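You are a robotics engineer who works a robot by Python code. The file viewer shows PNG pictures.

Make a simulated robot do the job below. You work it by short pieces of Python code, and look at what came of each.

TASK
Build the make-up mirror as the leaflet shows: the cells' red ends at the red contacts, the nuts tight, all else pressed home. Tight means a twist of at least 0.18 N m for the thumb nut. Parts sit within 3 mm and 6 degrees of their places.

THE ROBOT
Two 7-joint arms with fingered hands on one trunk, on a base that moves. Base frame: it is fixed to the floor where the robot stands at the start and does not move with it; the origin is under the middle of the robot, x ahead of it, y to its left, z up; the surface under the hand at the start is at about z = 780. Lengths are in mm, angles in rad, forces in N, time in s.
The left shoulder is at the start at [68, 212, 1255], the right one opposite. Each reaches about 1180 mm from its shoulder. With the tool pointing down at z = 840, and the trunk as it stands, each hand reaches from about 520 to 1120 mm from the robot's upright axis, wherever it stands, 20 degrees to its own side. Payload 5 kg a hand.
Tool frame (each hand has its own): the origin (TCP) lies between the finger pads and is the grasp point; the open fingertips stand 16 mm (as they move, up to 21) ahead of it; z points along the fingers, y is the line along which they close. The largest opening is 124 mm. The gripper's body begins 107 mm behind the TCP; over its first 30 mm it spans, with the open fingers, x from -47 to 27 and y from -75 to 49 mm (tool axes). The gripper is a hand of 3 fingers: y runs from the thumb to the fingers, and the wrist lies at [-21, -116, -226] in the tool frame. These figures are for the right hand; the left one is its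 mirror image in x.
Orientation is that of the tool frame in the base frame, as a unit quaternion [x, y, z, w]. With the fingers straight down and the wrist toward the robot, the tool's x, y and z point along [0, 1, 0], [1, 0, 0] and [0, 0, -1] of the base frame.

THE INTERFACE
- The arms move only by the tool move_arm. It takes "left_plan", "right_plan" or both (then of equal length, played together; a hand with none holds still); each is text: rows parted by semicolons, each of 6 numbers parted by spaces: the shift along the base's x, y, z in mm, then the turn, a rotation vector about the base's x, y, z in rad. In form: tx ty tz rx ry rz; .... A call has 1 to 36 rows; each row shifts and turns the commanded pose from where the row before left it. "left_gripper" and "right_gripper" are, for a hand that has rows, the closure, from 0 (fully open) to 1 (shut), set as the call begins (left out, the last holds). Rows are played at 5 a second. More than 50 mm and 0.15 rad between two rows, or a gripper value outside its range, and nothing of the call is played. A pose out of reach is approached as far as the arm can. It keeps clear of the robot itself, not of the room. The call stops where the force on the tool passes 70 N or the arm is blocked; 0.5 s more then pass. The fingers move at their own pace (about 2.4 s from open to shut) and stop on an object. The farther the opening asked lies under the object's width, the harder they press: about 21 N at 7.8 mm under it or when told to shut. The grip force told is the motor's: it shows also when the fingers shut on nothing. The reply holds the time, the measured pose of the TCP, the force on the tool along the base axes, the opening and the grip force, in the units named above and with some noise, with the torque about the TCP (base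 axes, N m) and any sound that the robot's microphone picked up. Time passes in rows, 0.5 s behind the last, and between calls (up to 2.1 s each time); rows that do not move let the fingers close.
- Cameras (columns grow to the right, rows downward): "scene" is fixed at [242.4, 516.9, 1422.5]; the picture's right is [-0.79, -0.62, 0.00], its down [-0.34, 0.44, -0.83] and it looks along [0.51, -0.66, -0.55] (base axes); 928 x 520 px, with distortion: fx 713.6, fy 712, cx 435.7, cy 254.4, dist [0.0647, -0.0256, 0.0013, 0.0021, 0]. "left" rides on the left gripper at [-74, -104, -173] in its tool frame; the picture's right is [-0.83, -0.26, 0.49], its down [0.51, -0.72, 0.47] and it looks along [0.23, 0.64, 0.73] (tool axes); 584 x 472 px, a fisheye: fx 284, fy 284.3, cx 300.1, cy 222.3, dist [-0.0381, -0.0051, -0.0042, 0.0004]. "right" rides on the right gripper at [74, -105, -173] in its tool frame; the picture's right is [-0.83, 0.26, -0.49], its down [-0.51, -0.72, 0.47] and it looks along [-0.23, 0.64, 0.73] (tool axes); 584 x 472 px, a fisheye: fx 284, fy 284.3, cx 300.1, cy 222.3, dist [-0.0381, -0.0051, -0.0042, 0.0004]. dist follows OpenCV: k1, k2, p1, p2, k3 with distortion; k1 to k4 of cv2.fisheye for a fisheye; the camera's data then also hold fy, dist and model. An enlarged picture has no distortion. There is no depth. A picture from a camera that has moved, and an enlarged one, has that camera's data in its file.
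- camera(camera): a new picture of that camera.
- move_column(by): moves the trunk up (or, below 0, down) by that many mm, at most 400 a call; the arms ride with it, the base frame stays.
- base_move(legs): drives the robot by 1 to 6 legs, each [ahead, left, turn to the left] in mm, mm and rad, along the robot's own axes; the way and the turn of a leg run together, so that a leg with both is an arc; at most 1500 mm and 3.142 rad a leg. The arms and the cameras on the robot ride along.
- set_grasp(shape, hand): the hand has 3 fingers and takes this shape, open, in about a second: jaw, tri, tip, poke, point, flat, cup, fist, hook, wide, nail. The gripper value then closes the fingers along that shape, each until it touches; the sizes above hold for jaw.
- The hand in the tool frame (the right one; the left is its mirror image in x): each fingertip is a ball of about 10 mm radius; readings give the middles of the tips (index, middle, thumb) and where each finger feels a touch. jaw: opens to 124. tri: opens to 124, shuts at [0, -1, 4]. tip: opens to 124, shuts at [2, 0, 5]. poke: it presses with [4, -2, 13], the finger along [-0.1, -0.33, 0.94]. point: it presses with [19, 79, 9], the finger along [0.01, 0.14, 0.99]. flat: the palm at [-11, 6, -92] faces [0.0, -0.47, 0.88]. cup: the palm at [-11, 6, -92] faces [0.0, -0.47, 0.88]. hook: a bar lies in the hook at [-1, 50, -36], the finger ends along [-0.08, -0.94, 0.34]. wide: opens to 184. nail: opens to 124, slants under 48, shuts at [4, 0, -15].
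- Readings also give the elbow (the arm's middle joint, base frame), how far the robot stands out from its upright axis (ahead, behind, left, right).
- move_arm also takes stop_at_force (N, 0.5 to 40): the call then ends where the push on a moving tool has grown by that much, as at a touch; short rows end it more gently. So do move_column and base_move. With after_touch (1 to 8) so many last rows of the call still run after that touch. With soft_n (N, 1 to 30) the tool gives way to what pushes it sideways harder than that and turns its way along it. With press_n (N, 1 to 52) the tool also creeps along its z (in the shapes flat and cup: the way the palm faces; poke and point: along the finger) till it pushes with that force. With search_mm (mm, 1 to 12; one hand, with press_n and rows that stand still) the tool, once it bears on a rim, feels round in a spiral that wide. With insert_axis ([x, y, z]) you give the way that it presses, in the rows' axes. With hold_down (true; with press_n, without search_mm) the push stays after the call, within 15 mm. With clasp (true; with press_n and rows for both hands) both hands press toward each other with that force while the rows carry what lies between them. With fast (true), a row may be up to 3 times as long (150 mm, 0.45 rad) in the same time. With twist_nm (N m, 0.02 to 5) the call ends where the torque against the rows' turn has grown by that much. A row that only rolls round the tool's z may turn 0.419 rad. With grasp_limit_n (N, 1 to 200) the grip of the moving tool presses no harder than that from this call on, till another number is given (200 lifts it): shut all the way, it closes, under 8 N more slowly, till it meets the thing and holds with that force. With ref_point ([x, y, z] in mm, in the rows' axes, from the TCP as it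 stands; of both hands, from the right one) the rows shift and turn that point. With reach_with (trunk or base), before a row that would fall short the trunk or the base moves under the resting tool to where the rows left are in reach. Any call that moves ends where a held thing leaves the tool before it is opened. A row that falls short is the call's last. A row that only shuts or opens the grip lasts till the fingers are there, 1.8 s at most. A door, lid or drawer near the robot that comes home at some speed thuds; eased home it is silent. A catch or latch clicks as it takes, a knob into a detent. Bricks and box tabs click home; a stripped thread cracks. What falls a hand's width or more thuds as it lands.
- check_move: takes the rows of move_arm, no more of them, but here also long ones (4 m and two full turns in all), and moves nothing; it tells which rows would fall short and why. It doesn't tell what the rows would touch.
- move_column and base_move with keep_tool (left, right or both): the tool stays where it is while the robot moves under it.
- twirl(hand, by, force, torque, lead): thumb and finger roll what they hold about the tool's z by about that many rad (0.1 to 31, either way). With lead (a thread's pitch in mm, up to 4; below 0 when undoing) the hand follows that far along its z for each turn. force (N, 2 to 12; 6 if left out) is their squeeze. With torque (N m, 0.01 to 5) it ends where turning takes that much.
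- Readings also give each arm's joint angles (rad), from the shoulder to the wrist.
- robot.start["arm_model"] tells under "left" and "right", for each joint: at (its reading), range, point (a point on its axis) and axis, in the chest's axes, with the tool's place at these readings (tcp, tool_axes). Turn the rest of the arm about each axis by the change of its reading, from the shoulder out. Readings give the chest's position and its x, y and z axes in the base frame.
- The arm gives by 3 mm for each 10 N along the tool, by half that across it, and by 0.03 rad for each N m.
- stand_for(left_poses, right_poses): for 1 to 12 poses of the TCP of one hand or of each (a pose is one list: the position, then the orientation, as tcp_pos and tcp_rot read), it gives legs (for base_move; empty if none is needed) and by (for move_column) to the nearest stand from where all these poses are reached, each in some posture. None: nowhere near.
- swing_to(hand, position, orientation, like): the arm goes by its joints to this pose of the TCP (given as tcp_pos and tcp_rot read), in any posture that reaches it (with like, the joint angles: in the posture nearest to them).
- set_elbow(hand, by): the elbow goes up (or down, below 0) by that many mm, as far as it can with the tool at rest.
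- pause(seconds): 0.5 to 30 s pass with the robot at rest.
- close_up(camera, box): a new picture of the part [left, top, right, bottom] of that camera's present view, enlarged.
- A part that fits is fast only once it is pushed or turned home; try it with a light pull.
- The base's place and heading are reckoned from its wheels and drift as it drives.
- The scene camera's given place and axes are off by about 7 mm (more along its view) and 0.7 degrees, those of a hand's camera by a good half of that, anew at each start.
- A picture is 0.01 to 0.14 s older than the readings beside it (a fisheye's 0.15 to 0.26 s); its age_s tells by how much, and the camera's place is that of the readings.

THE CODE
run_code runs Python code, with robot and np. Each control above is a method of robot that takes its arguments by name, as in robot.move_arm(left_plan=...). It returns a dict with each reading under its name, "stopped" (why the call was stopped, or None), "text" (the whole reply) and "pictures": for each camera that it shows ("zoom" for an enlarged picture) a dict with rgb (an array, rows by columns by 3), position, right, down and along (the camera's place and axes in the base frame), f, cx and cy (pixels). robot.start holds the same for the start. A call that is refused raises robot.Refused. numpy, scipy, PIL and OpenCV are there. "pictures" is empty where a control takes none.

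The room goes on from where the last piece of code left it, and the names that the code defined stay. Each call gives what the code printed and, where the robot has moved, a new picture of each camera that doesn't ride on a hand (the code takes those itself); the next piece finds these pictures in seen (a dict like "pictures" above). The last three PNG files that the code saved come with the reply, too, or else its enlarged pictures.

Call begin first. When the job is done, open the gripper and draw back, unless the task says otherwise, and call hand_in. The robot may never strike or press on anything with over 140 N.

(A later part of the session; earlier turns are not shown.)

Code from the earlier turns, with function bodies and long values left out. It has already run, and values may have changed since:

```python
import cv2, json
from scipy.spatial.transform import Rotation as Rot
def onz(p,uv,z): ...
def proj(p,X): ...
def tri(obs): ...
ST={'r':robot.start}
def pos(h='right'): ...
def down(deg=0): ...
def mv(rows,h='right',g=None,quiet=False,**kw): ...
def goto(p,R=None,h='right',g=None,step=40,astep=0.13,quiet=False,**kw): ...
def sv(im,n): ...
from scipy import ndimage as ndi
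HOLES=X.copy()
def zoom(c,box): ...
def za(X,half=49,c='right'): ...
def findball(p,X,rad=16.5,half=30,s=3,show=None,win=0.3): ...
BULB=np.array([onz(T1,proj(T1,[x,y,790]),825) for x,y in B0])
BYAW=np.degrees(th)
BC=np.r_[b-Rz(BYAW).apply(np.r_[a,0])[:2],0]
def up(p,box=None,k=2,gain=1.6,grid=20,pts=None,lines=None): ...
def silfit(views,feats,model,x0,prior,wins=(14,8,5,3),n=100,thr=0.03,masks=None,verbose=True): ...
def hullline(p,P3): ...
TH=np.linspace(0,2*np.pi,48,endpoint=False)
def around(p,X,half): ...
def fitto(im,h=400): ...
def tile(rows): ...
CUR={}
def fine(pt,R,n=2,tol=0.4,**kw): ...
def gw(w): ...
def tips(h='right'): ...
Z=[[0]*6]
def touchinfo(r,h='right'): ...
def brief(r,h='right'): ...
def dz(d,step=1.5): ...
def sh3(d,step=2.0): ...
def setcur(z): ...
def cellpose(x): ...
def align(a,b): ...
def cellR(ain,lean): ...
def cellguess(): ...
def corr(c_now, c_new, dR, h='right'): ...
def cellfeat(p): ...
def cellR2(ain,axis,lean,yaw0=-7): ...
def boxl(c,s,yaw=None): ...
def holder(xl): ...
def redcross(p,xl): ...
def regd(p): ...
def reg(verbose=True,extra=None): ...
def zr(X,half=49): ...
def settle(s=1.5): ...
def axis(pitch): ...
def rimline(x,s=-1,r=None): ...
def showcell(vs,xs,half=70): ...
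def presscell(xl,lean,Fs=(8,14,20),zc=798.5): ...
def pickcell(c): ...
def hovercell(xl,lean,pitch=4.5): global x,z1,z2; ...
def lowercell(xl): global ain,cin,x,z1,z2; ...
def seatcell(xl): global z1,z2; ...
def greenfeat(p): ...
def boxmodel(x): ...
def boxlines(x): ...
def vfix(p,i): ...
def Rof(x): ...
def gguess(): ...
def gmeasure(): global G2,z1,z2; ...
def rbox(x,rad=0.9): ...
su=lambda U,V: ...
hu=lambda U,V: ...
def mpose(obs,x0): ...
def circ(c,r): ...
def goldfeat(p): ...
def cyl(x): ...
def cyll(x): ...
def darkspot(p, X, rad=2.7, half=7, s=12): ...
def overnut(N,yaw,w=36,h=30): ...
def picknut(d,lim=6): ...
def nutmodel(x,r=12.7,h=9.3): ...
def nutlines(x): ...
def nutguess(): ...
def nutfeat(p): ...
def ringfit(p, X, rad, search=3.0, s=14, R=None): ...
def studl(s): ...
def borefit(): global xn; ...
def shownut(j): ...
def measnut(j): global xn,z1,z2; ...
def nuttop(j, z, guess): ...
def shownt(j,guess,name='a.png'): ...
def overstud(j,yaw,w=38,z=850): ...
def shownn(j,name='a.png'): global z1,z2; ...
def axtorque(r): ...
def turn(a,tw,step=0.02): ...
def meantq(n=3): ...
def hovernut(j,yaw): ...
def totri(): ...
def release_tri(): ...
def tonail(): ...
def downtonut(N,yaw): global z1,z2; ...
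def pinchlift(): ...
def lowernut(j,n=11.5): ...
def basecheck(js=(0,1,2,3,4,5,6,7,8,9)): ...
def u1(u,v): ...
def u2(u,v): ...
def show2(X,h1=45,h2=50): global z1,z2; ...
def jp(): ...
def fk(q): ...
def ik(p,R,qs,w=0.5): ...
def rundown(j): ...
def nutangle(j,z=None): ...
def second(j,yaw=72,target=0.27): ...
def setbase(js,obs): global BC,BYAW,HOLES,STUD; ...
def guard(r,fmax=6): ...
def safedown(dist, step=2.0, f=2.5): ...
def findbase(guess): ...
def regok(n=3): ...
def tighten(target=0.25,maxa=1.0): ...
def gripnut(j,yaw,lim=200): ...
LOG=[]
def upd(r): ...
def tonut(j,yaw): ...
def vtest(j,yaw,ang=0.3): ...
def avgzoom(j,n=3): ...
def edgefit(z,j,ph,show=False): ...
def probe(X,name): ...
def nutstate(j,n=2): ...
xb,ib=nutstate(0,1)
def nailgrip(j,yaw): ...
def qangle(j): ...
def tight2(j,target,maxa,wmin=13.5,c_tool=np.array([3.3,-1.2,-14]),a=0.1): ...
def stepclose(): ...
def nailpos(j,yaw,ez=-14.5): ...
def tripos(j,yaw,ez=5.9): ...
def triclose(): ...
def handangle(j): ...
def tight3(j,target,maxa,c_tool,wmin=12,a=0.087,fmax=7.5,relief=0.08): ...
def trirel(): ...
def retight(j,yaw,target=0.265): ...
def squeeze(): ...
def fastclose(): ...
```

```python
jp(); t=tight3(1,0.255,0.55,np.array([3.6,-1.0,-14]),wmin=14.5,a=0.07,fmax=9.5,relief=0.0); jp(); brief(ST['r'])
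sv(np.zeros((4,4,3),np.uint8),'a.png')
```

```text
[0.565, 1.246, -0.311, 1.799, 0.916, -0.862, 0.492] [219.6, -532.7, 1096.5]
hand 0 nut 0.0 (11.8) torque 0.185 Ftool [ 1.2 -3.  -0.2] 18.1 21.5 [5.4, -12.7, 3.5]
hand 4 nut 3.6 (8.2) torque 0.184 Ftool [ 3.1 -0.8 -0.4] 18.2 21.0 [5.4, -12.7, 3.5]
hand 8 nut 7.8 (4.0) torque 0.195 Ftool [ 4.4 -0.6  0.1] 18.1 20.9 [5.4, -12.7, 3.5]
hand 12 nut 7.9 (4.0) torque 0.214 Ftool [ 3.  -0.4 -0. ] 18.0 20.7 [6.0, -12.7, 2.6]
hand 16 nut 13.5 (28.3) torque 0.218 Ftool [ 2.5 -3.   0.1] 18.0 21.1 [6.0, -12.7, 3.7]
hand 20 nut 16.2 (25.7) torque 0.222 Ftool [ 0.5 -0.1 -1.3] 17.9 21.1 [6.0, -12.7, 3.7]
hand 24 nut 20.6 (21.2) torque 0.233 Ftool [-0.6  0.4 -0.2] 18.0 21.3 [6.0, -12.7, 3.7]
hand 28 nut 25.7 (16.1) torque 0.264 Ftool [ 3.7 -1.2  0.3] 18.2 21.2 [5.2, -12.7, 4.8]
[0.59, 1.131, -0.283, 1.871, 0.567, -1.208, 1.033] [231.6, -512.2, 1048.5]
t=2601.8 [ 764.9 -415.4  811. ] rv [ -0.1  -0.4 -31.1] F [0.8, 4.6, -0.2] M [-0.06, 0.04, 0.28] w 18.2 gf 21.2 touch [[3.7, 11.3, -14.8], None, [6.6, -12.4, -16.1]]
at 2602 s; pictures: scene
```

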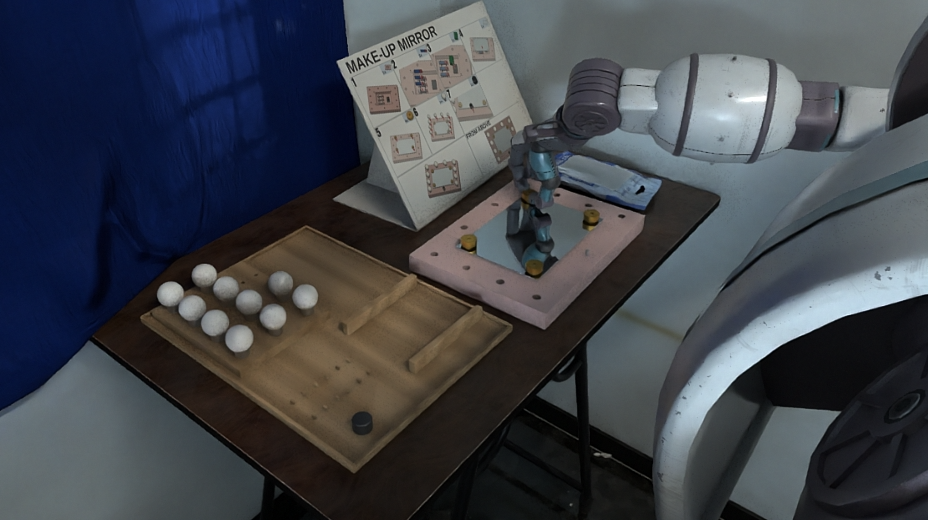

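```python
def nailrel():
    mv(Z*7,g=gw(37),quiet=True); meantq(2); mv(dz(8,2)+dz(50,10),quiet=True)
nailrel(); goto(pos()+[-30,0,20],down(50),quiet=True); settle(1); jp(); findbase(np.r_[BC[:2],BYAW]); x,_=nutstate(1,3)
nailpos(2,78,ez=-14.8); print(qangle(2)); jp()
if stepclose(): t=tight3(2,0.245,0.85,np.array([3.5,-1.2,-14]),wmin=14.5,a=0.06,fmax=9.5,relief=0.0)
jp(); shownn(2)
```

```text
torque [ 0.01 -0.03]
[0.67, 1.267, -0.222, 1.632, 1.747, -1.138, -0.853] [234.3, -537.4, 1115.8]
holes [0, 1, 2, 4, 5, 6, 7, 8, 9]
base [ 707.2  -322.86    0.  ] 0.032388158878540886 moved [ 2.2 -2.4] 1.2 res 0.47
nut 1 angle 16.7 R 12.75 [-0.44  0.34] 5.94
1 c [-0.31  0.15] ph 17.0 R 12.75 top 12.824 gap 3.834 [165, 42, 56] med 0.1
reg [6, 9] [-1.21  2.08  0.17] [0.   0.02 0.  ] rms 0.03
t=2622.5 [ 654.2 -412.7  811.4] rv [ 0.4  0.  78.3] F [0.1, 0.6, -0.4] M [-0.01, -0.01, -0.01] w 37.4 gf 0.1 touch None
reg [3, 6, 7, 9] [0.39 1.37 1.15] [ 0.03  0.01 -0.02] rms 0.08
nut in tool [  3.66  -1.47 -13.56]
reg [2, 7, 9] [-0.83  1.76  0.51] [ 0.05  0.02 -0.  ] rms 0.18
nut in tool [  4.76  -1.29 -14.31]
reg [6, 7, 9] [-0.95  1.56  1.07] [ 0. -0. -0.] rms 0.05
nut in tool [  3.37  -1.07 -14.37]
0.9165152894106721
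[0.517, 1.262, -0.208, 1.6, 1.899, -1.295, -1.407] [215.6, -537.1, 1104.3]
27 27.2 0.1 None
23.5 23.7 0.9 [None, None, [3.6, -10.6, -16.4]]
20 20.6 2.1 [[3.2, 12.1, -13.6], None, [3.8, -11.0, -16.4]]
16.5 19.7 8.0 [[4.1, 13.1, -15.2], None, [4.1, -10.9, -16.0]]
13 19.0 15.5 [[5.4, 11.5, -14.7], None, [4.5, -11.0, -15.6]]
9.5 18.7 20.7 [[3.5, 12.9, -15.5], None, [4.6, -11.5, -17.6]]
hand 0 nut 0.0 (1.1) torque 0.030 Ftool [-0.3 -0.4 -0.2] 18.7 20.9 [4.3, -13.5, 3.6]
hand 3 nut -0.2 (1.4) torque 0.061 Ftool [ 0.2 -0.5  0.2] 18.7 20.9 [4.3, -13.5, 1.4]
hand 7 nut 0.9 (0.2) torque 0.179 Ftool [-0.1  0.5  0.2] 18.2 20.9 [4.3, -13.5, 1.4]
hand 10 nut 3.5 (27.6) torque 0.226 Ftool [-1.2 -0.2  0. ] 18.5 21.2 [4.3, -13.5, 1.4]
hand 14 nut 6.8 (24.3) torque 0.220 Ftool [-1.4  0.  -0.2] 18.3 21.2 [4.3, -13.5, 4.0]
hand 17 nut 9.5 (21.7) torque 0.246 Ftool [-1.5  2.3 -0.1] 18.2 20.7 [4.3, -13.5, 4.1]
[0.311, 1.358, -0.112, 1.682, 1.936, -1.026, -1.171] [190.0, -550.6, 1146.2]
  reg: too few 1
true [ 650.33 -412.9   812.44] nut in tool [  1.52   0.65 -14.35]
at 2659 s; pictures: scene, a.png
```

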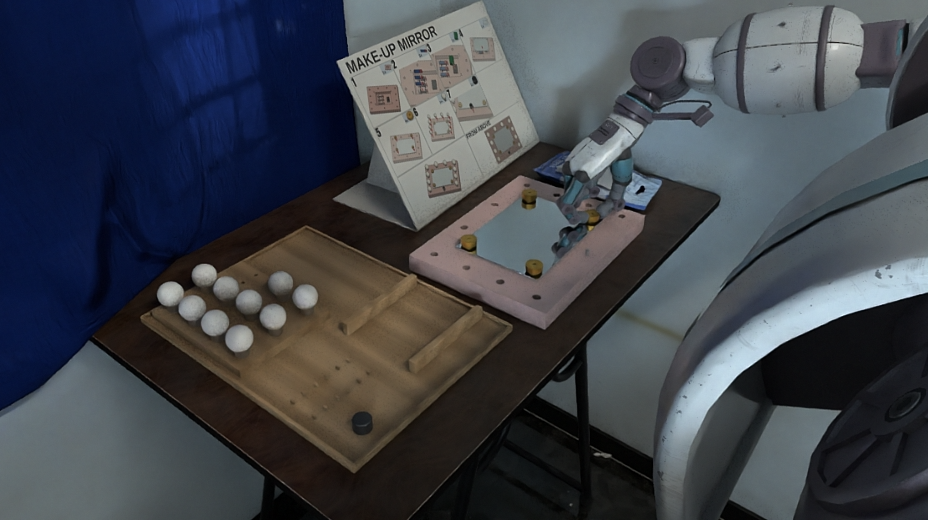

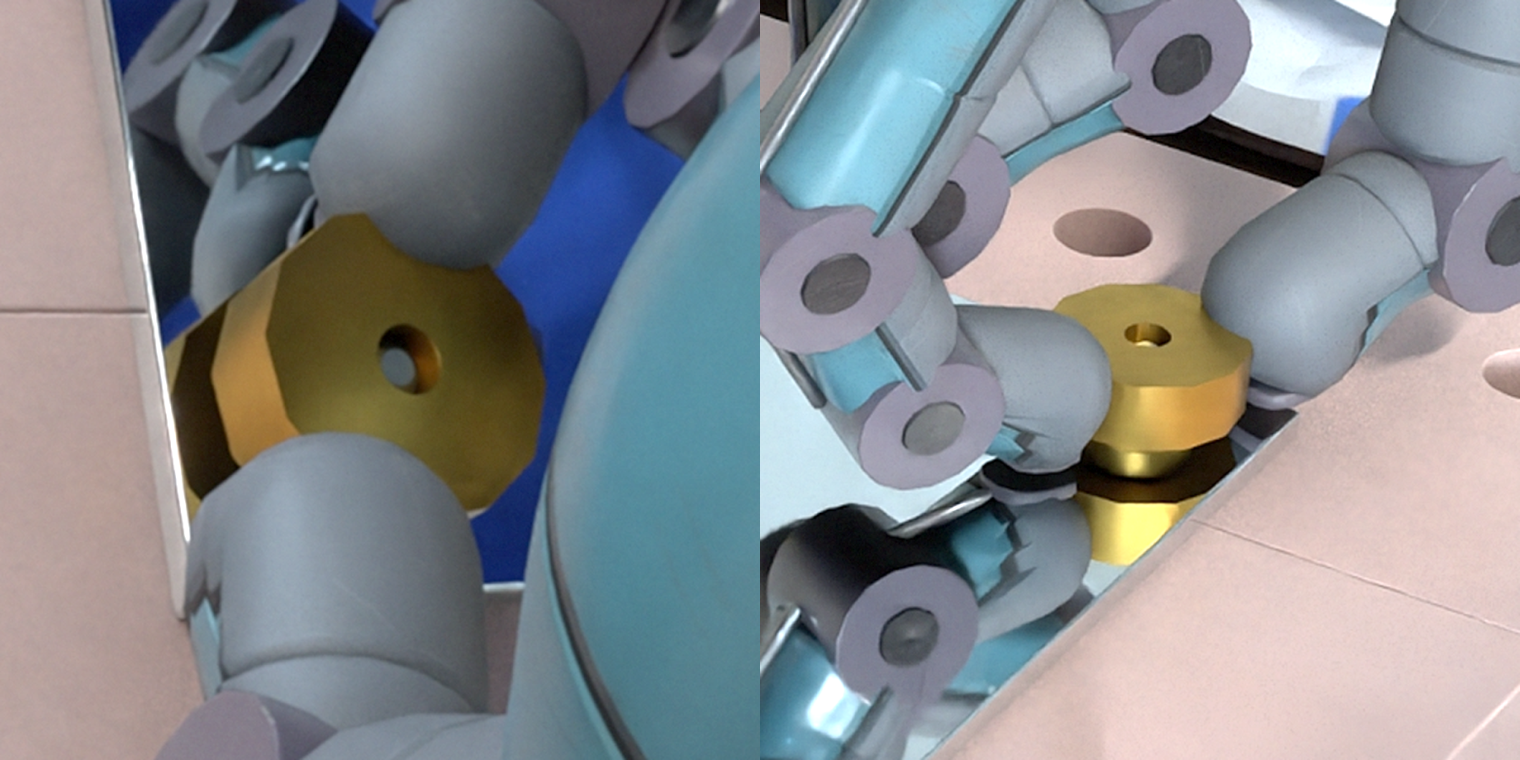

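```python
t=tight3(2,0.262,0.17,np.array([3.5,-1.2,-14]),wmin=14.5,a=0.06,fmax=9.5,relief=0.0)
nailrel(); goto(pos()+[0,60,15],down(60),quiet=True); jp()
nailpos(3,45,ez=-14.8); print(qangle(3)); jp()
if stepclose(): t=tight3(3,0.25,0.85,np.array([3.5,-1.2,-14]),wmin=14.5,a=0.06,fmax=10,relief=0.0)
jp(); shownn(3)
```

```text
hand 0 nut 0.0 (21.5) torque 0.250 Ftool [-1.7  2.3 -0.2] 18.2 21.1 [4.3, -13.5, 4.1]
hand 3 nut 2.3 (19.2) torque 0.255 Ftool [-1.4  0.2 -0.7] 18.2 20.9 [4.3, -13.5, 2.9]
hand 7 nut 3.6 (17.9) torque 0.254 Ftool [ 0.6  0.3 -0.2] 18.6 20.7 [4.3, -13.5, 2.9]
hand 10 nut 6.6 (14.9) torque 0.280 Ftool [ 2.8  0.8 -0.5] 18.8 21.2 [4.3, -13.5, 2.9]
torque [-0.02  0.  ]
[-0.035, 1.564, 0.183, 1.873, 2.037, -0.857, -1.025] [202.0, -560.0, 1237.1]
reg [2, 3, 5, 6, 7] [ 0.4  -0.5  -0.28] [ 0.01  0.02 -0.03] rms 0.15
t=2690.1 [ 651.3 -238.3  814.2] rv [ 0.2  0.1 45.1] F [-0.4, 0.1, 0.5] M [-0.03, 0.0, 0.01] w 37.7 gf 0.1 touch None
reg [2, 3, 6, 7] [ 0.22  0.49 -0.36] [ 0.03  0.01 -0.03] rms 0.09
nut in tool [  3.7    0.79 -12.35]
reg [2, 3, 6, 7] [0.94 1.23 0.49] [ 0.01 -0.   -0.01] rms 0.07
nut in tool [  3.55  -1.7  -14.49]
26.03333434876624
[-0.424, 1.899, 0.215, 2.075, 1.539, -0.222, -0.159] [316.3, -533.8, 1325.0]
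27 27.8 0.2 None
23.5 24.8 0.1 None
20 22.1 5.7 [[4.0, 11.7, -15.0], None, [3.6, -11.3, -15.8]]
16.5 19.1 7.6 [[4.3, 11.0, -14.6], None, [2.7, -11.6, -16.1]]
13 19.1 16.3 [[3.8, 11.6, -14.0], None, [3.3, -10.9, -16.1]]
9.5 18.1 21.2 [[5.1, 12.3, -14.7], None, [4.0, -10.6, -16.5]]
hand 0 nut 0.0 (26.2) torque -0.057 Ftool [-2.2 -0.7 -0.4] 17.8 21.2 [5.4, -12.8, 4.2]
hand 3 nut 0.2 (25.9) torque 0.059 Ftool [-1.9 -0.1 -0.5] 17.8 20.8 [5.4, -12.8, 3.2]
hand 7 nut 1.2 (25.0) torque 0.196 Ftool [-0.6 -1.  -0.5] 17.8 20.7 [5.4, -12.8, 3.2]
hand 10 nut 1.7 (24.5) torque 0.246 Ftool [-1.8 -0.  -1. ] 17.9 20.4 [5.4, -12.8, 3.2]
hand 14 nut 5.0 (21.2) torque 0.271 Ftool [-0.3  3.2 -0.6] 18.2 21.4 [5.4, -12.8, 3.9]
[-0.56, 1.758, 0.424, 2.142, 0.965, -0.405, 0.494] [273.7, -548.0, 1276.2]
  reg [2, 3, 7, 8] [ 0.59 -0.12 -0.66] [ 0.03  0.02 -0.04] rms 0.09
true [ 652.34 -237.62  812.33] nut in tool [  4.14  -0.97 -14.48]
at 2722 s; pictures: scene, a.png
```

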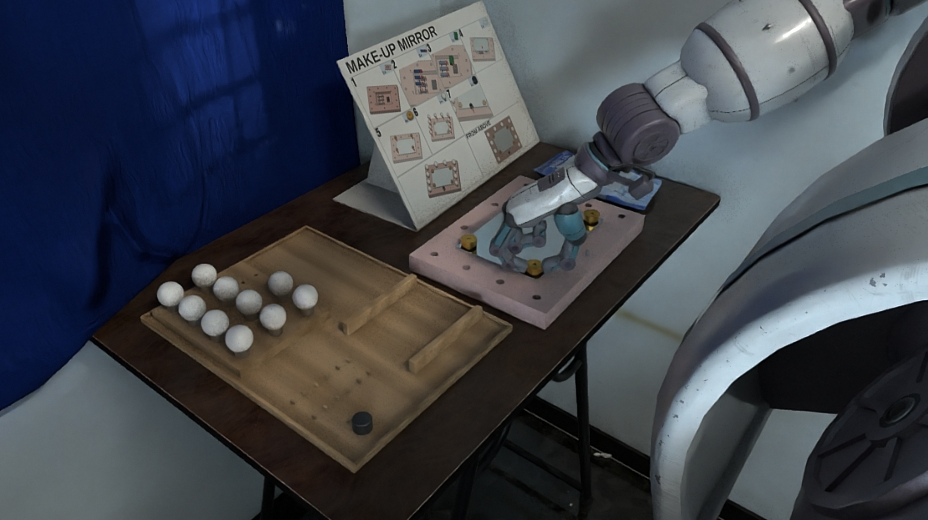

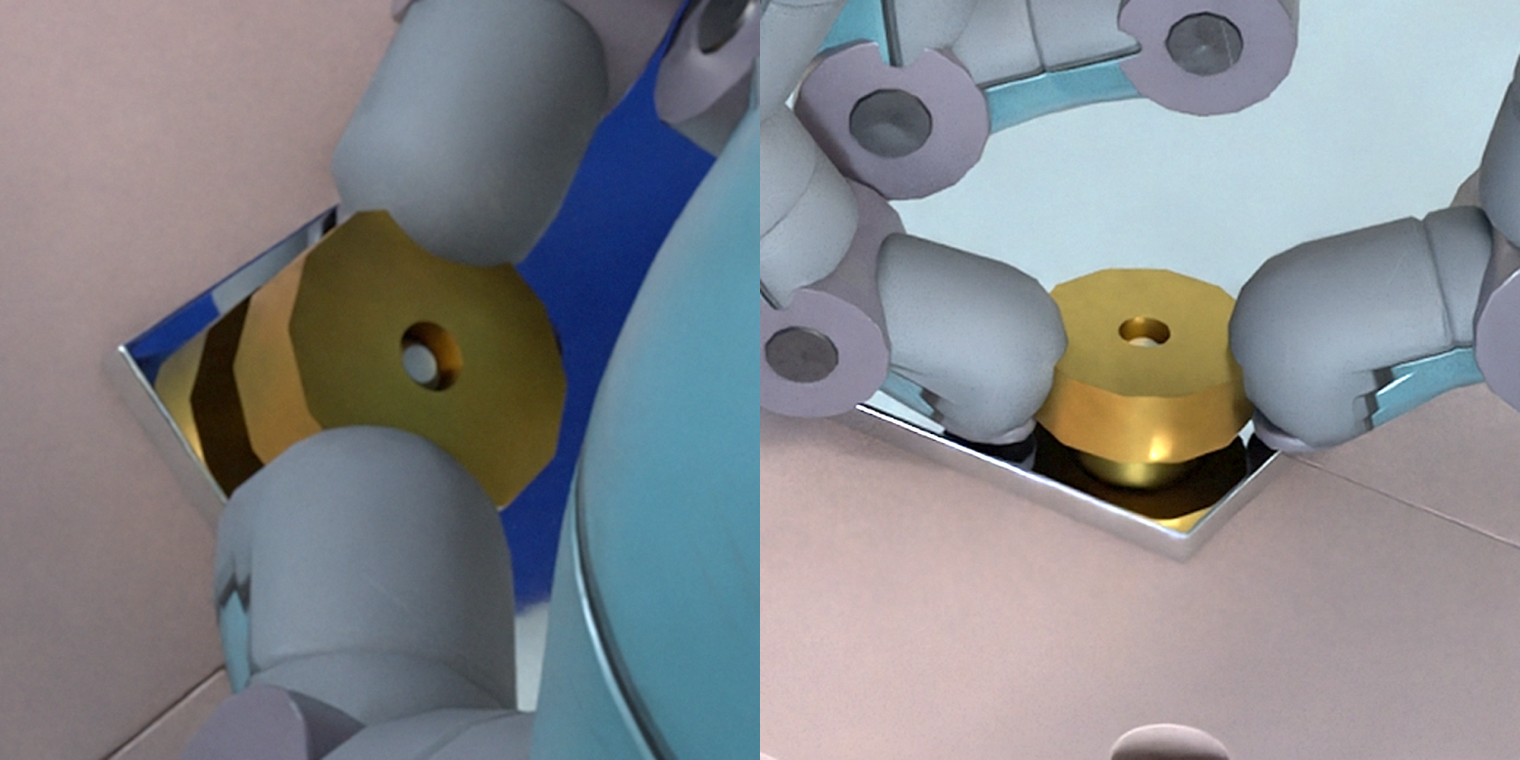

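```python
nailrel(); goto([720,-230,1000],down(40),quiet=True); jp()
def elbowdown():
    qn=np.array(ST['r']['right_joint angles'])
    if qn[0]>0.3: return
    P=np.array([760,-100,1000]); q,e=ik(P,down(25),np.array([1.28,1.02,-0.71,2.15,1.06,-1.34,0.47]),10)
    path=[fk(qn+(q-qn)*s)[0] for s in np.linspace(0,1,15)]; print(np.min(path,0).round(),np.max(path,0).round())
    assert np.min(path,0)[2]>930 and np.max(path,0)[0]<800
    r=upd(robot.swing_to(hand='right',position=P.tolist(),orientation=down(25).as_quat().tolist(),like=q.tolist())); jp()
elbowdown(); goto([780,-40,1000],down(55),quiet=True)
upd(robot.set_grasp(shape='tip',hand='right')); settle(1.5); mv(Z*10,g=gw(46),quiet=True); print(tips().tolist())
findbase(np.r_[BC[:2],BYAW]); FIN={j:nutstate(j,2)[0] for j in range(4)}; FINYAW=BYAW; print(LOG)
sv(np.zeros((4,4,3),np.uint8),'a.png')
```

```text
torque [ 0.01 -0.01]
[-0.258, 1.813, 0.534, 2.073, 1.703, -0.668, -0.098] [280.3, -541.4, 1334.8]
[ 687. -299.  959.] [ 760. -100. 1000.]
[1.237, 1.011, -0.682, 2.143, 1.052, -1.346, 0.454] [382.5, -478.1, 1082.4]
[[0.8, 32.1, 5.5], [-13.4, -4.5, -57.5], [-0.4, -34.0, 2.8]]
holes [0, 1, 2, 4, 5, 6, 7, 8, 9]
base [ 707.21 -322.85    0.  ] 0.02641003539301879 moved [ 2.2 -2.4] 1.19 res 0.26
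nut 0 angle 17.7 R 12.77 [-0.39  0.48] 5.28
0 c [-0.27  0.3 ] ph 17.7 R 12.76 top 12.812 gap 3.833 [167, 56, 30] med 0.1
nut 1 angle 16.9 R 12.77 [-0.49  0.37] 5.04
1 c [-0.35  0.13] ph 17.1 R 12.76 top 12.805 gap 3.832 [163, 42, 56] med 0.11
nut 2 angle 16.2 R 12.76 [-0.09 -0.09] 4.77
2 c [-0.02 -0.29] ph 15.9 R 12.74 top 12.830 gap 3.826 [157, 41, 54] med 0.19
nut 3 angle 20.9 R 12.75 [-0.03  0.1 ] 5.14
3 c [ 0.06 -0.08] ph 21.3 R 12.75 top 12.809 gap 3.819 [166, 28, 14] med 0.1
[]
at 2743 s; pictures: scene
```

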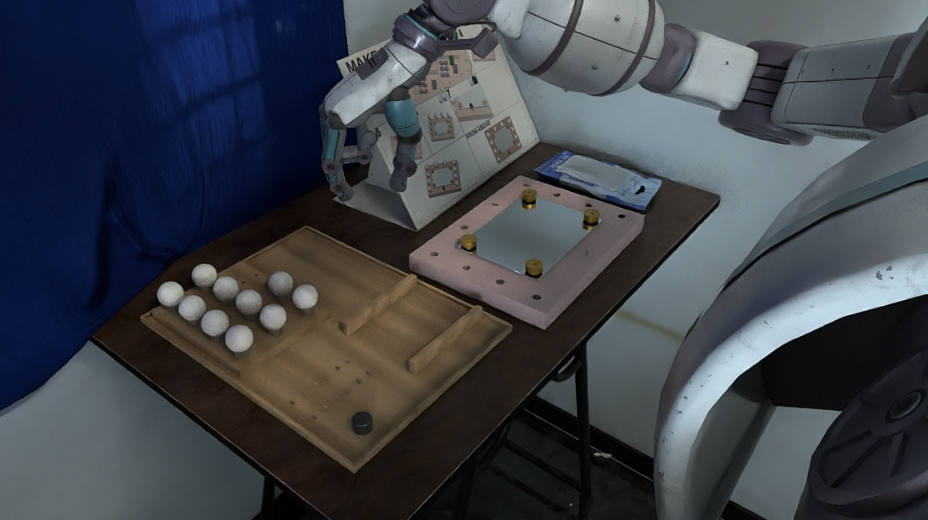

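```python
zl=zoom('scene',[395,85,535,205]); sv(up(zl,[0,0,zl['rgb'].shape[1],zl['rgb'].shape[0]],1.6,gain=1.7,grid=0),'b.png')
def pickbulb(i,yaw=46,lim=12):
    Bb=np.array(BULB[i]); Rg=down(yaw); mv(Z*5,g=gw(46),quiet=True); mid=np.array([0.7,-1.2,4.0])
    P=Bb-Rg.apply(mid)+[1,0,0]
    guard(goto(P+[0,0,85],Rg,quiet=True)); guard(goto(P+[0,0,30],Rg,step=12,quiet=True)); settle(2)
    z=za(Bb,60); setcur(z); a=findball(z,Bb,17.25,28); X=onz(z,proj(z,a[0]),825.3); d=X-(CUR['p']+CUR['R'].apply(mid)); print('ball',X.round(1),np.round(a[1:],2),'d',d.round(1))
    assert a[3]>0.6 and a[2]<0.3 and np.hypot(*d[:2])<4.5 and 16<a[1]<18.5
    guard(mv(sh3([d[0],d[1],-12],3)+Z*2,quiet=True),3); r=guard(mv(dz(d[2]+12-1.0,1.5),stop_at_force=2.5,quiet=True),3.5); assert not r['stopped']
    r=guard(mv(Z*10,g=1.0,grasp_limit_n=lim),5); assert r['right_grip_width']>25
    r=guard(mv(dz(20,1.5),stop_at_force=6),6); r=mv(dz(55,8)+Z*2); assert r['right_grip_width']>25
pickbulb(8); settle(1)
X=pos()+[0,0,-15]; show2(X,60,36)
```

```text
ball [862.2  16.2 825.3] [17.28  0.07  0.87] d [  0.8  -1.  -30.4]
t=2755.7 [864.2  17.3 826.8] rv [-0.2 -0.2 45.8] F [0.3, 1.7, -1.2] M [-0.01, -0.02, 0.0] w 28.9 gf 11.8 touch [[2.9, 14.9, 2.6], None, [-0.2, -19.3, 1.3]]
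t=2758.9 [863.   17.2 846.4] rv [-0.2 -0.2 45.7] F [0.4, -0.8, 0.7] M [0.01, -0.02, 0.0] w 28.9 gf 12.1 touch [[1.8, 15.5, 3.1], None, [1.1, -18.5, 1.8]]
t=2760.8 [861.9  15.2 901.5] rv [ 0.2 -0.1 45.6] F [0.3, 0.3, 0.6] M [0.0, 0.02, 0.01] w 28.9 gf 11.5 touch [[2.1, 15.1, 2.3], None, [1.3, -18.2, 1.9]]
at 2762 s; pictures: scene, b.png, a.png
```

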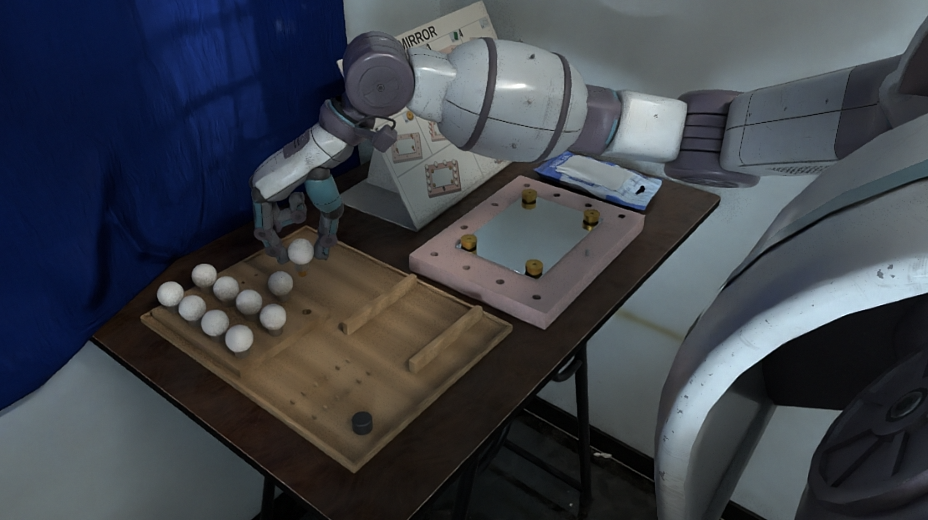

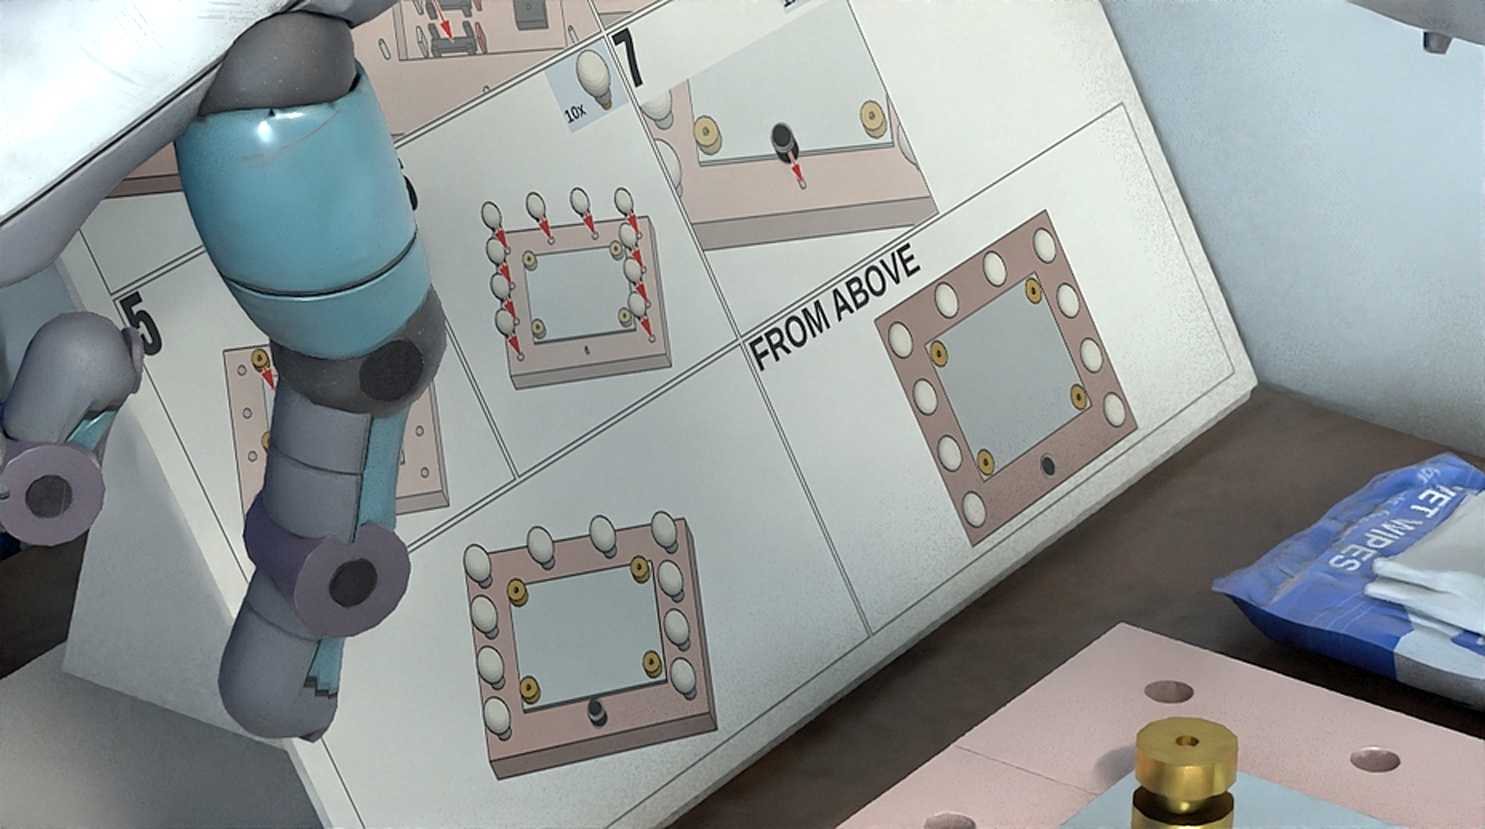

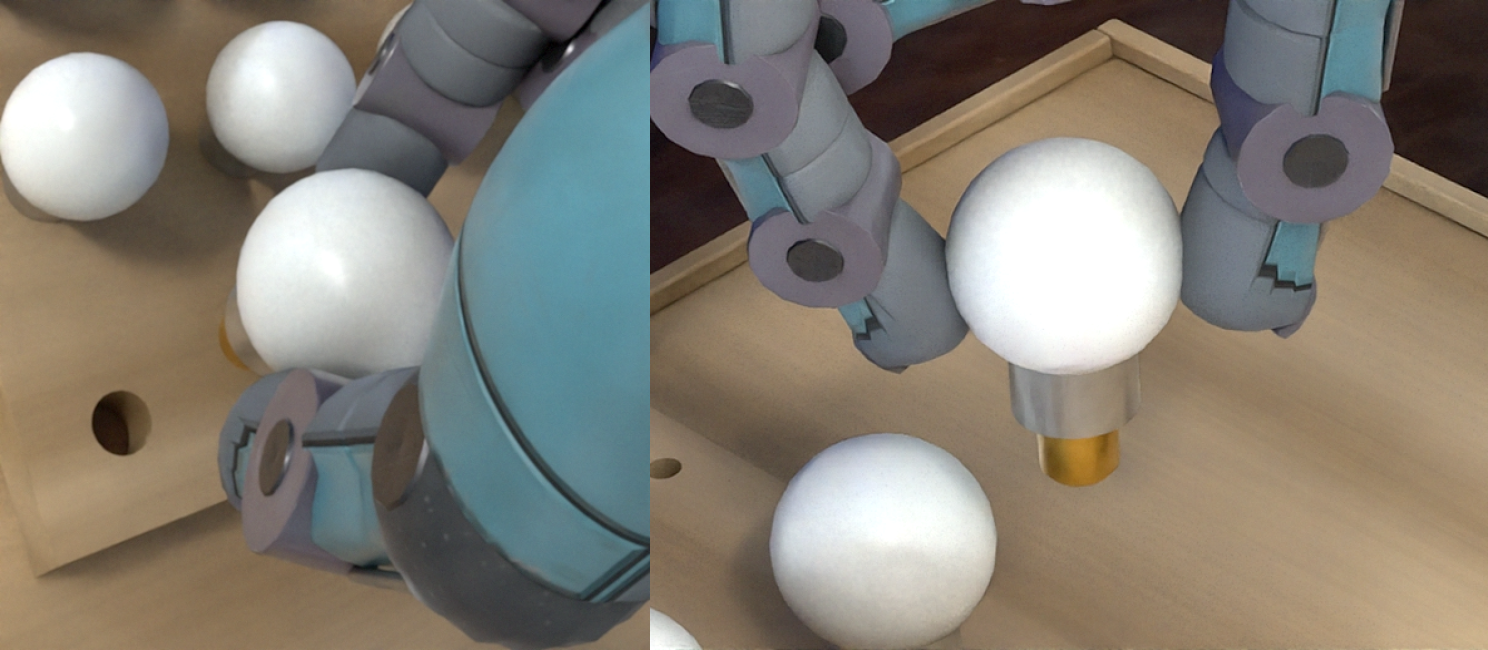

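```python
BIN=np.array([0.9,-1.5,1.8])
def hoverbulb(j,yaw,h=7):
    Rg=down(yaw); T=HOLES[j]+[0,0,38.3+h]-[-0.3,1.5,0]
    guard(goto([pos()[0],pos()[1],915],None,step=15,quiet=True))
    guard(goto([760,-160,920],down((yaw+46)/2),step=30,astep=0.1,quiet=True))
    P=T-Rg.apply(BIN); guard(goto([P[0],P[1],915],Rg,step=30,astep=0.1,quiet=True)); guard(goto(P,Rg,step=10,quiet=True)); settle(2.5); brief(ST['r'])
hoverbulb(6,72); jp(); regok()
C=CUR['p']+CUR['R'].apply(BIN); z1=zr(C-[0,0,15],55); z2=za(C-[0,0,20],32,'scene')
sv(tile([[fitto(up(z1,[0,0,584,584],1,grid=0,gain=2.0),700),fitto(up(z2,[205,0,723,518],1,grid=0,gain=2.2),700)]]),'a.png')
```

```text
t=2771.2 [ 794.5 -458.2  859. ] rv [-0.3  0.1 71.9] F [0.4, 0.4, 0.0] M [-0.01, -0.03, -0.01] w 28.3 gf 12.2 touch [[1.0, 15.0, 2.7], None, [1.2, -18.2, 1.2]]
[1.145, 1.1, -0.592, 1.197, 1.812, -1.442, -1.384] [343.1, -502.7, 1091.6]
reg [7, 8, 9] [-1.03  3.27 -0.43] [0.01 0.01 0.01] rms 0.08
at 2771 s; pictures: scene, a.png
```

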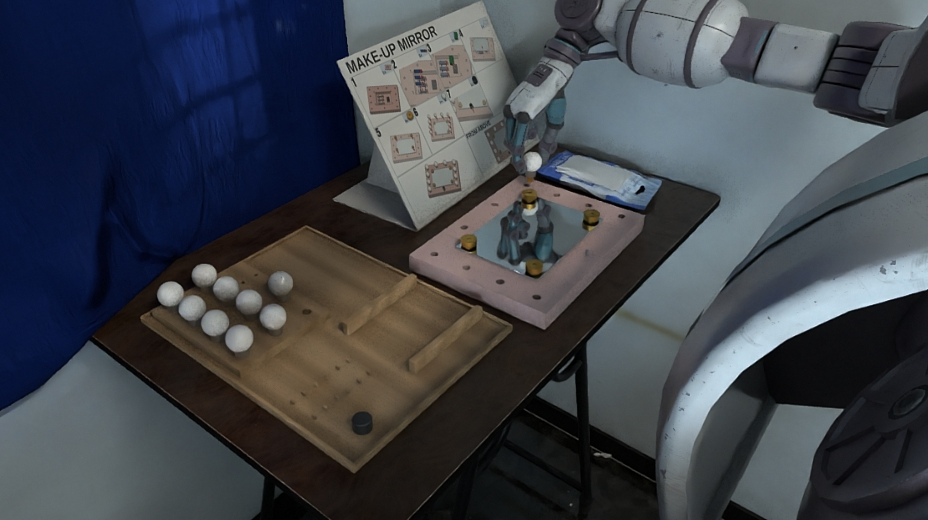

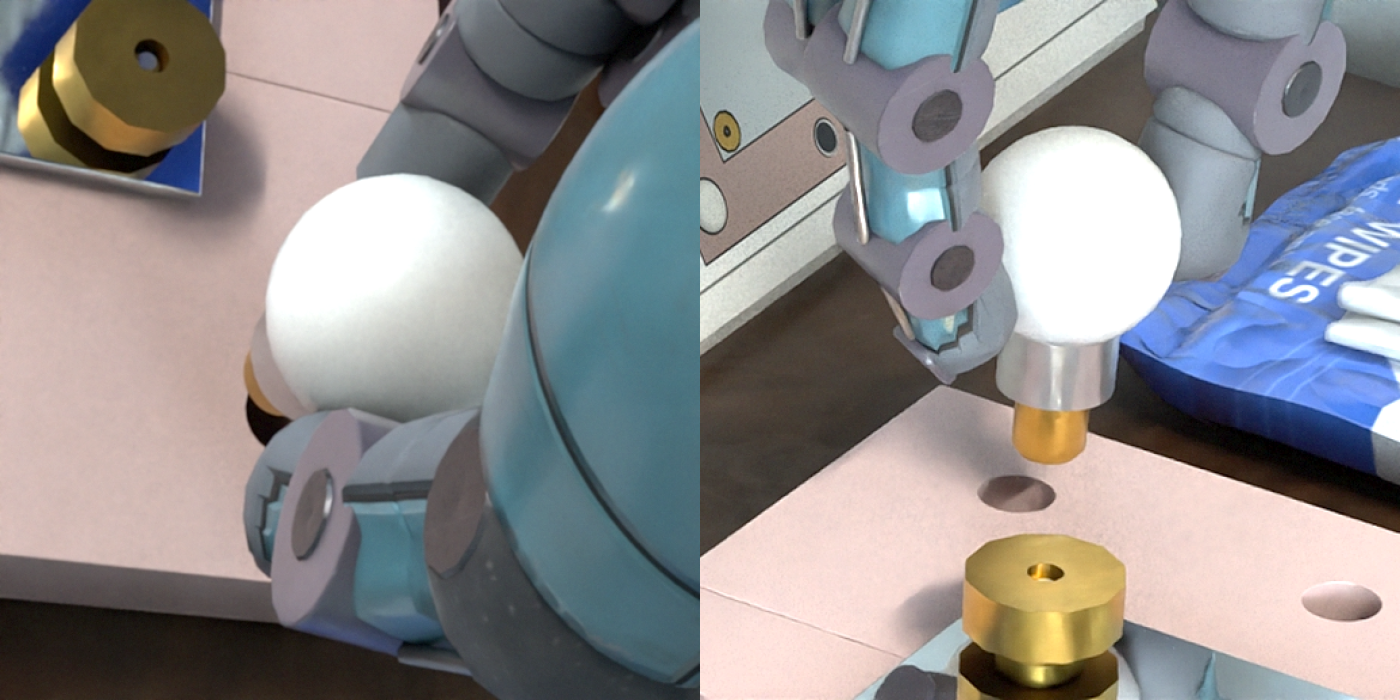

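```python
def goldfeat(p):
    f=p['rgb'].astype(float)+3; r_,g_,b_=f[...,0],f[...,1],f[...,2]
    return ndi.gaussian_filter(np.clip(((g_-b_)/(g_+b_)-0.03)/0.22,0,1),0.7)
def rings(c,w,spec):
    R=Rot.from_rotvec(np.radians([w[0],w[1],0])); return R.apply(np.vstack([np.c_[r*np.cos(TH),r*np.sin(TH),np.full(48,-d)] for r,d in spec]))+c
PL=37.5; PR=5.8
def pegspec(L,r): return [(r,20),(r,L-1.2),(r-1.2,L)]
def ballline(p,c,r=17.25):
    v=c-p['position']; D=np.linalg.norm(v); v/=D; a=np.cross(v,[0,0,1.]); a/=np.linalg.norm(a); b=np.cross(v,a); k=np.sqrt(1-(r/D)**2); t=np.r_[TH,0]
    return c-v*r*r/D+r*k*(np.outer(np.cos(t),a)+np.outer(np.sin(t),b))
def fitbulb(C,free=False):
    global xb
    a=findball(z1,C,17.25,28); b=findball(z2,C,17.25,26)
    c,e=tri([(z1,proj(z1,a[0])),(z2,proj(z2,b[0]))]); print(' ball',np.round(a[1:],2),np.round(b[1:],2),'err',np.round(e[0],2))
    masks=[]
    for p in (z1,z2):
        m=np.ones(p['rgb'].shape[:2],np.uint8)
        for P in (ballline(p,c,18.0),hullline(p,rings(c,[0,0],[(9.9,10),(9.9,26.8)]))): cv2.fillConvexPoly(m,proj(p,P).round().astype(np.int32),0)
        masks.append(m)
    x=silfit([z1,z2],[goldfeat(z1),goldfeat(z2)],lambda x:rings(c,x[:2],pegspec(x[2],x[3])),[0,0,PL,PR],[2,2,3,0.5] if free else [4,4,0.02,0.02],wins=(16,9,5,3),n=200,thr=0.06,masks=masks,verbose=free)
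    xb=np.r_[c,x[:2]]; tipb=rings(c,x[:2],[(0,x[2])])[0]
    return c,x,tipb,(a,b,e)
def showbulb(j,name='a.png'):
    c,w=xb[:3],xb[3:]; L=lambda p:[ballline(p,c),hullline(p,rings(c,w,[(9.5,12),(9.5,26.3)])),hullline(p,rings(c,w,pegspec(PL,PR))),circ(HOLES[j],6.1)]
    m=c-[0,0,22]
    sv(tile([[fitto(up(z1,around(z1,c-[0,0,25],150),2,grid=0,gain=2.0,lines=L(z1)),680),fitto(up(z2,around(z2,m,200),2,grid=0,gain=2.2,lines=L(z2)),680)]]),name)
c,x,tipb,o=fitbulb(C,True); print(c,x,tipb-HOLES[6],'in tool',CUR['R'].inv().apply(c-CUR['p'])); PL,PR=x[2],x[3]; showbulb(6)
```

```text
ball [16.83  0.38  0.65] [17.13  0.1   0.76] err 0.2
fit [ 0.89 -1.37 38.75  5.8 ] n [29, 88] medres 0.40
[ 790.35 -456.9   858.55] [ 0.89 -1.37 38.75  5.8 ] [-5.76  0.97  9.91] in tool [ 3.17 -1.98  0.95]
at 2771 s; pictures: a.png
```

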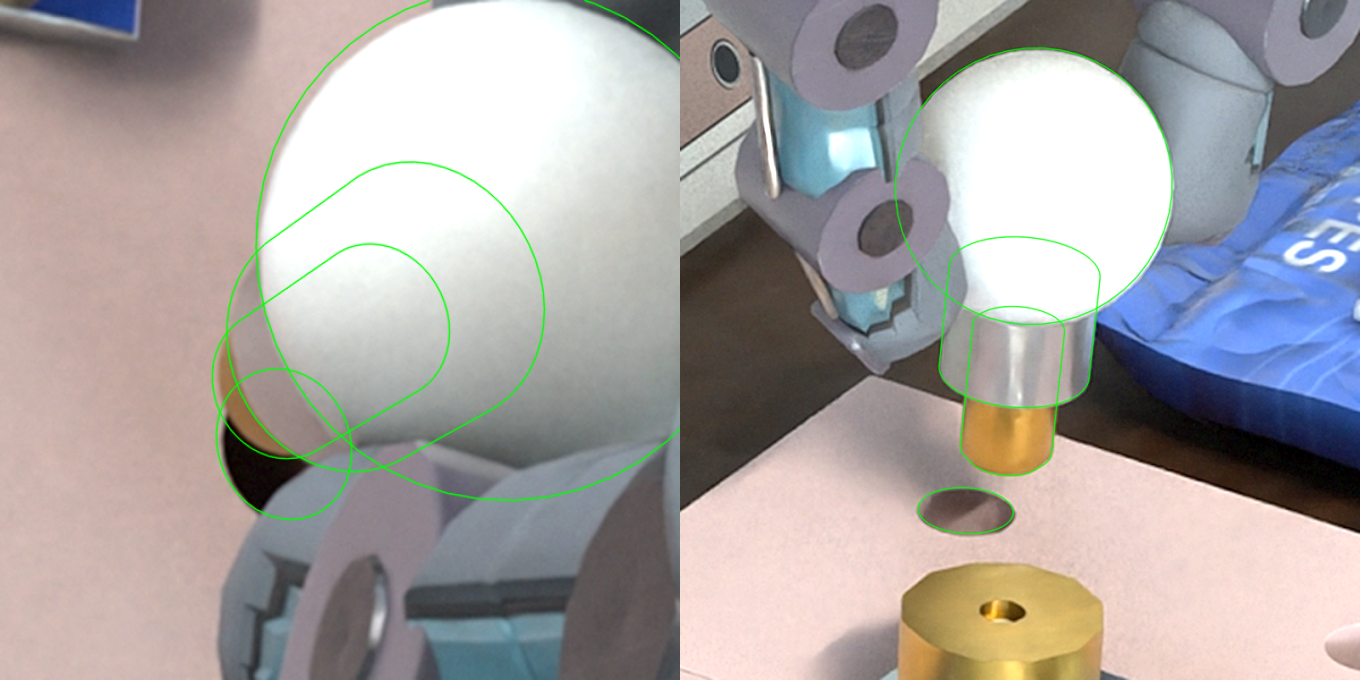

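```python
import inspect
BIN=np.array([3.0,-2.0,1.0])
r=guard(mv(sh3([5.5,-0.9,0],1.5)+sh3([0,0,-5.5],1.5),stop_at_force=3)); settle(1.5)
def meas(j,free=False):
    global z1,z2,BIN
    regok(); C=CUR['p']+CUR['R'].apply(BIN); z1=zr(C-[0,0,15],55); z2=za(C-[0,0,20],32,'scene'); c,x,tipb,o=fitbulb(C,free)
    BIN=CUR['R'].inv().apply(c-CUR['p'])
    print('centre',c.round(2),'tilt',np.round(x[:2],2),'tip-hole',(tipb-HOLES[j]).round(2),'BIN',BIN.round(2)); showbulb(j)
    return c,x,tipb
c,x,tipb=meas(6)
```

```text
t=2773.1 [ 802.2 -458.9  851.2] rv [-0.3  0.1 71.9] F [0.2, 0.2, -0.1] M [0.0, -0.01, -0.01] w 28.4 gf 12.1 touch [[2.0, 15.5, 3.2], None, [0.6, -17.6, 0.9]]
reg [2, 3, 5, 7, 8, 9] [-0.04  2.32  0.91] [ 0.   -0.01 -0.03] rms 0.14
 ball [17.21  0.16  0.64] [17.22  0.1   0.79] err 0.34
centre [ 796.15 -458.62  851.61] tilt [ 1.49 -0.74] tip-hole [-0.38 -0.34  2.97] BIN [ 2.65 -2.5   1.28]
at 2775 s; pictures: scene, a.png
```

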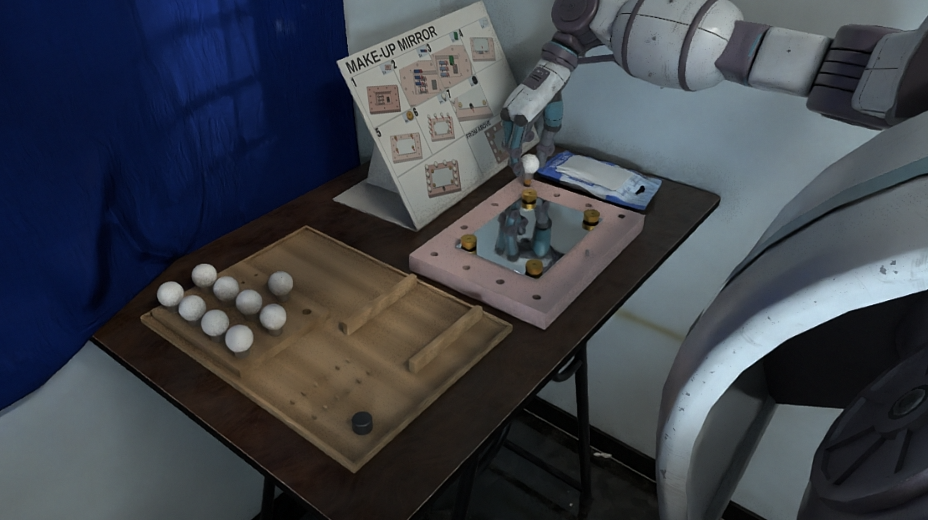

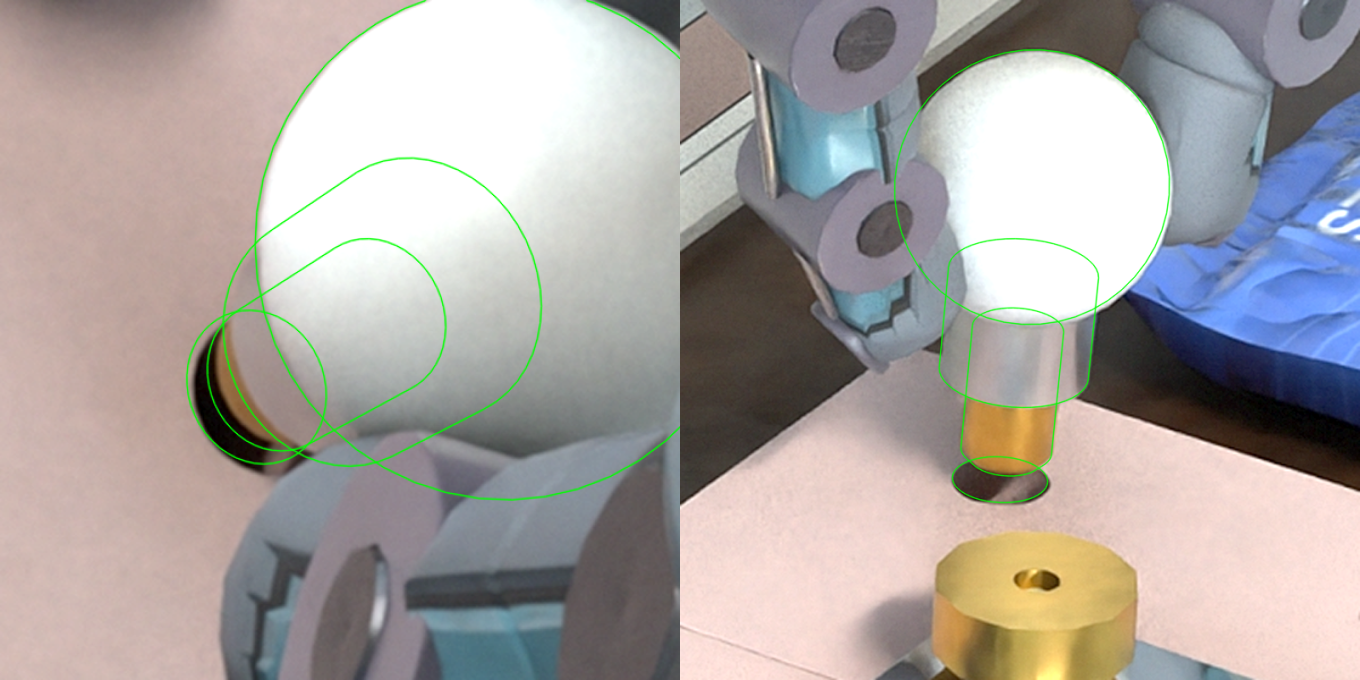

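```python
mv(sh3([0.4,0.6,0]),quiet=True)
t=safedown(10,2.0,2.5)
z2=za(HOLES[6]+[0,0,20],32,'scene'); sv(fitto(z2['rgb'],900),'a.png')
```

```text
t=2779.3 [ 801.8 -456.2  843.9] rv [-0.3 -0.1 71.8] F [0.1, -1.9, 3.9] M [-0.05, 0.03, 0.01] w 28.5 gf 12.2 touch [[2.0, 14.9, 2.9], None, [1.2, -18.5, 1.2]]
at 2779 s; pictures: scene, a.png
```

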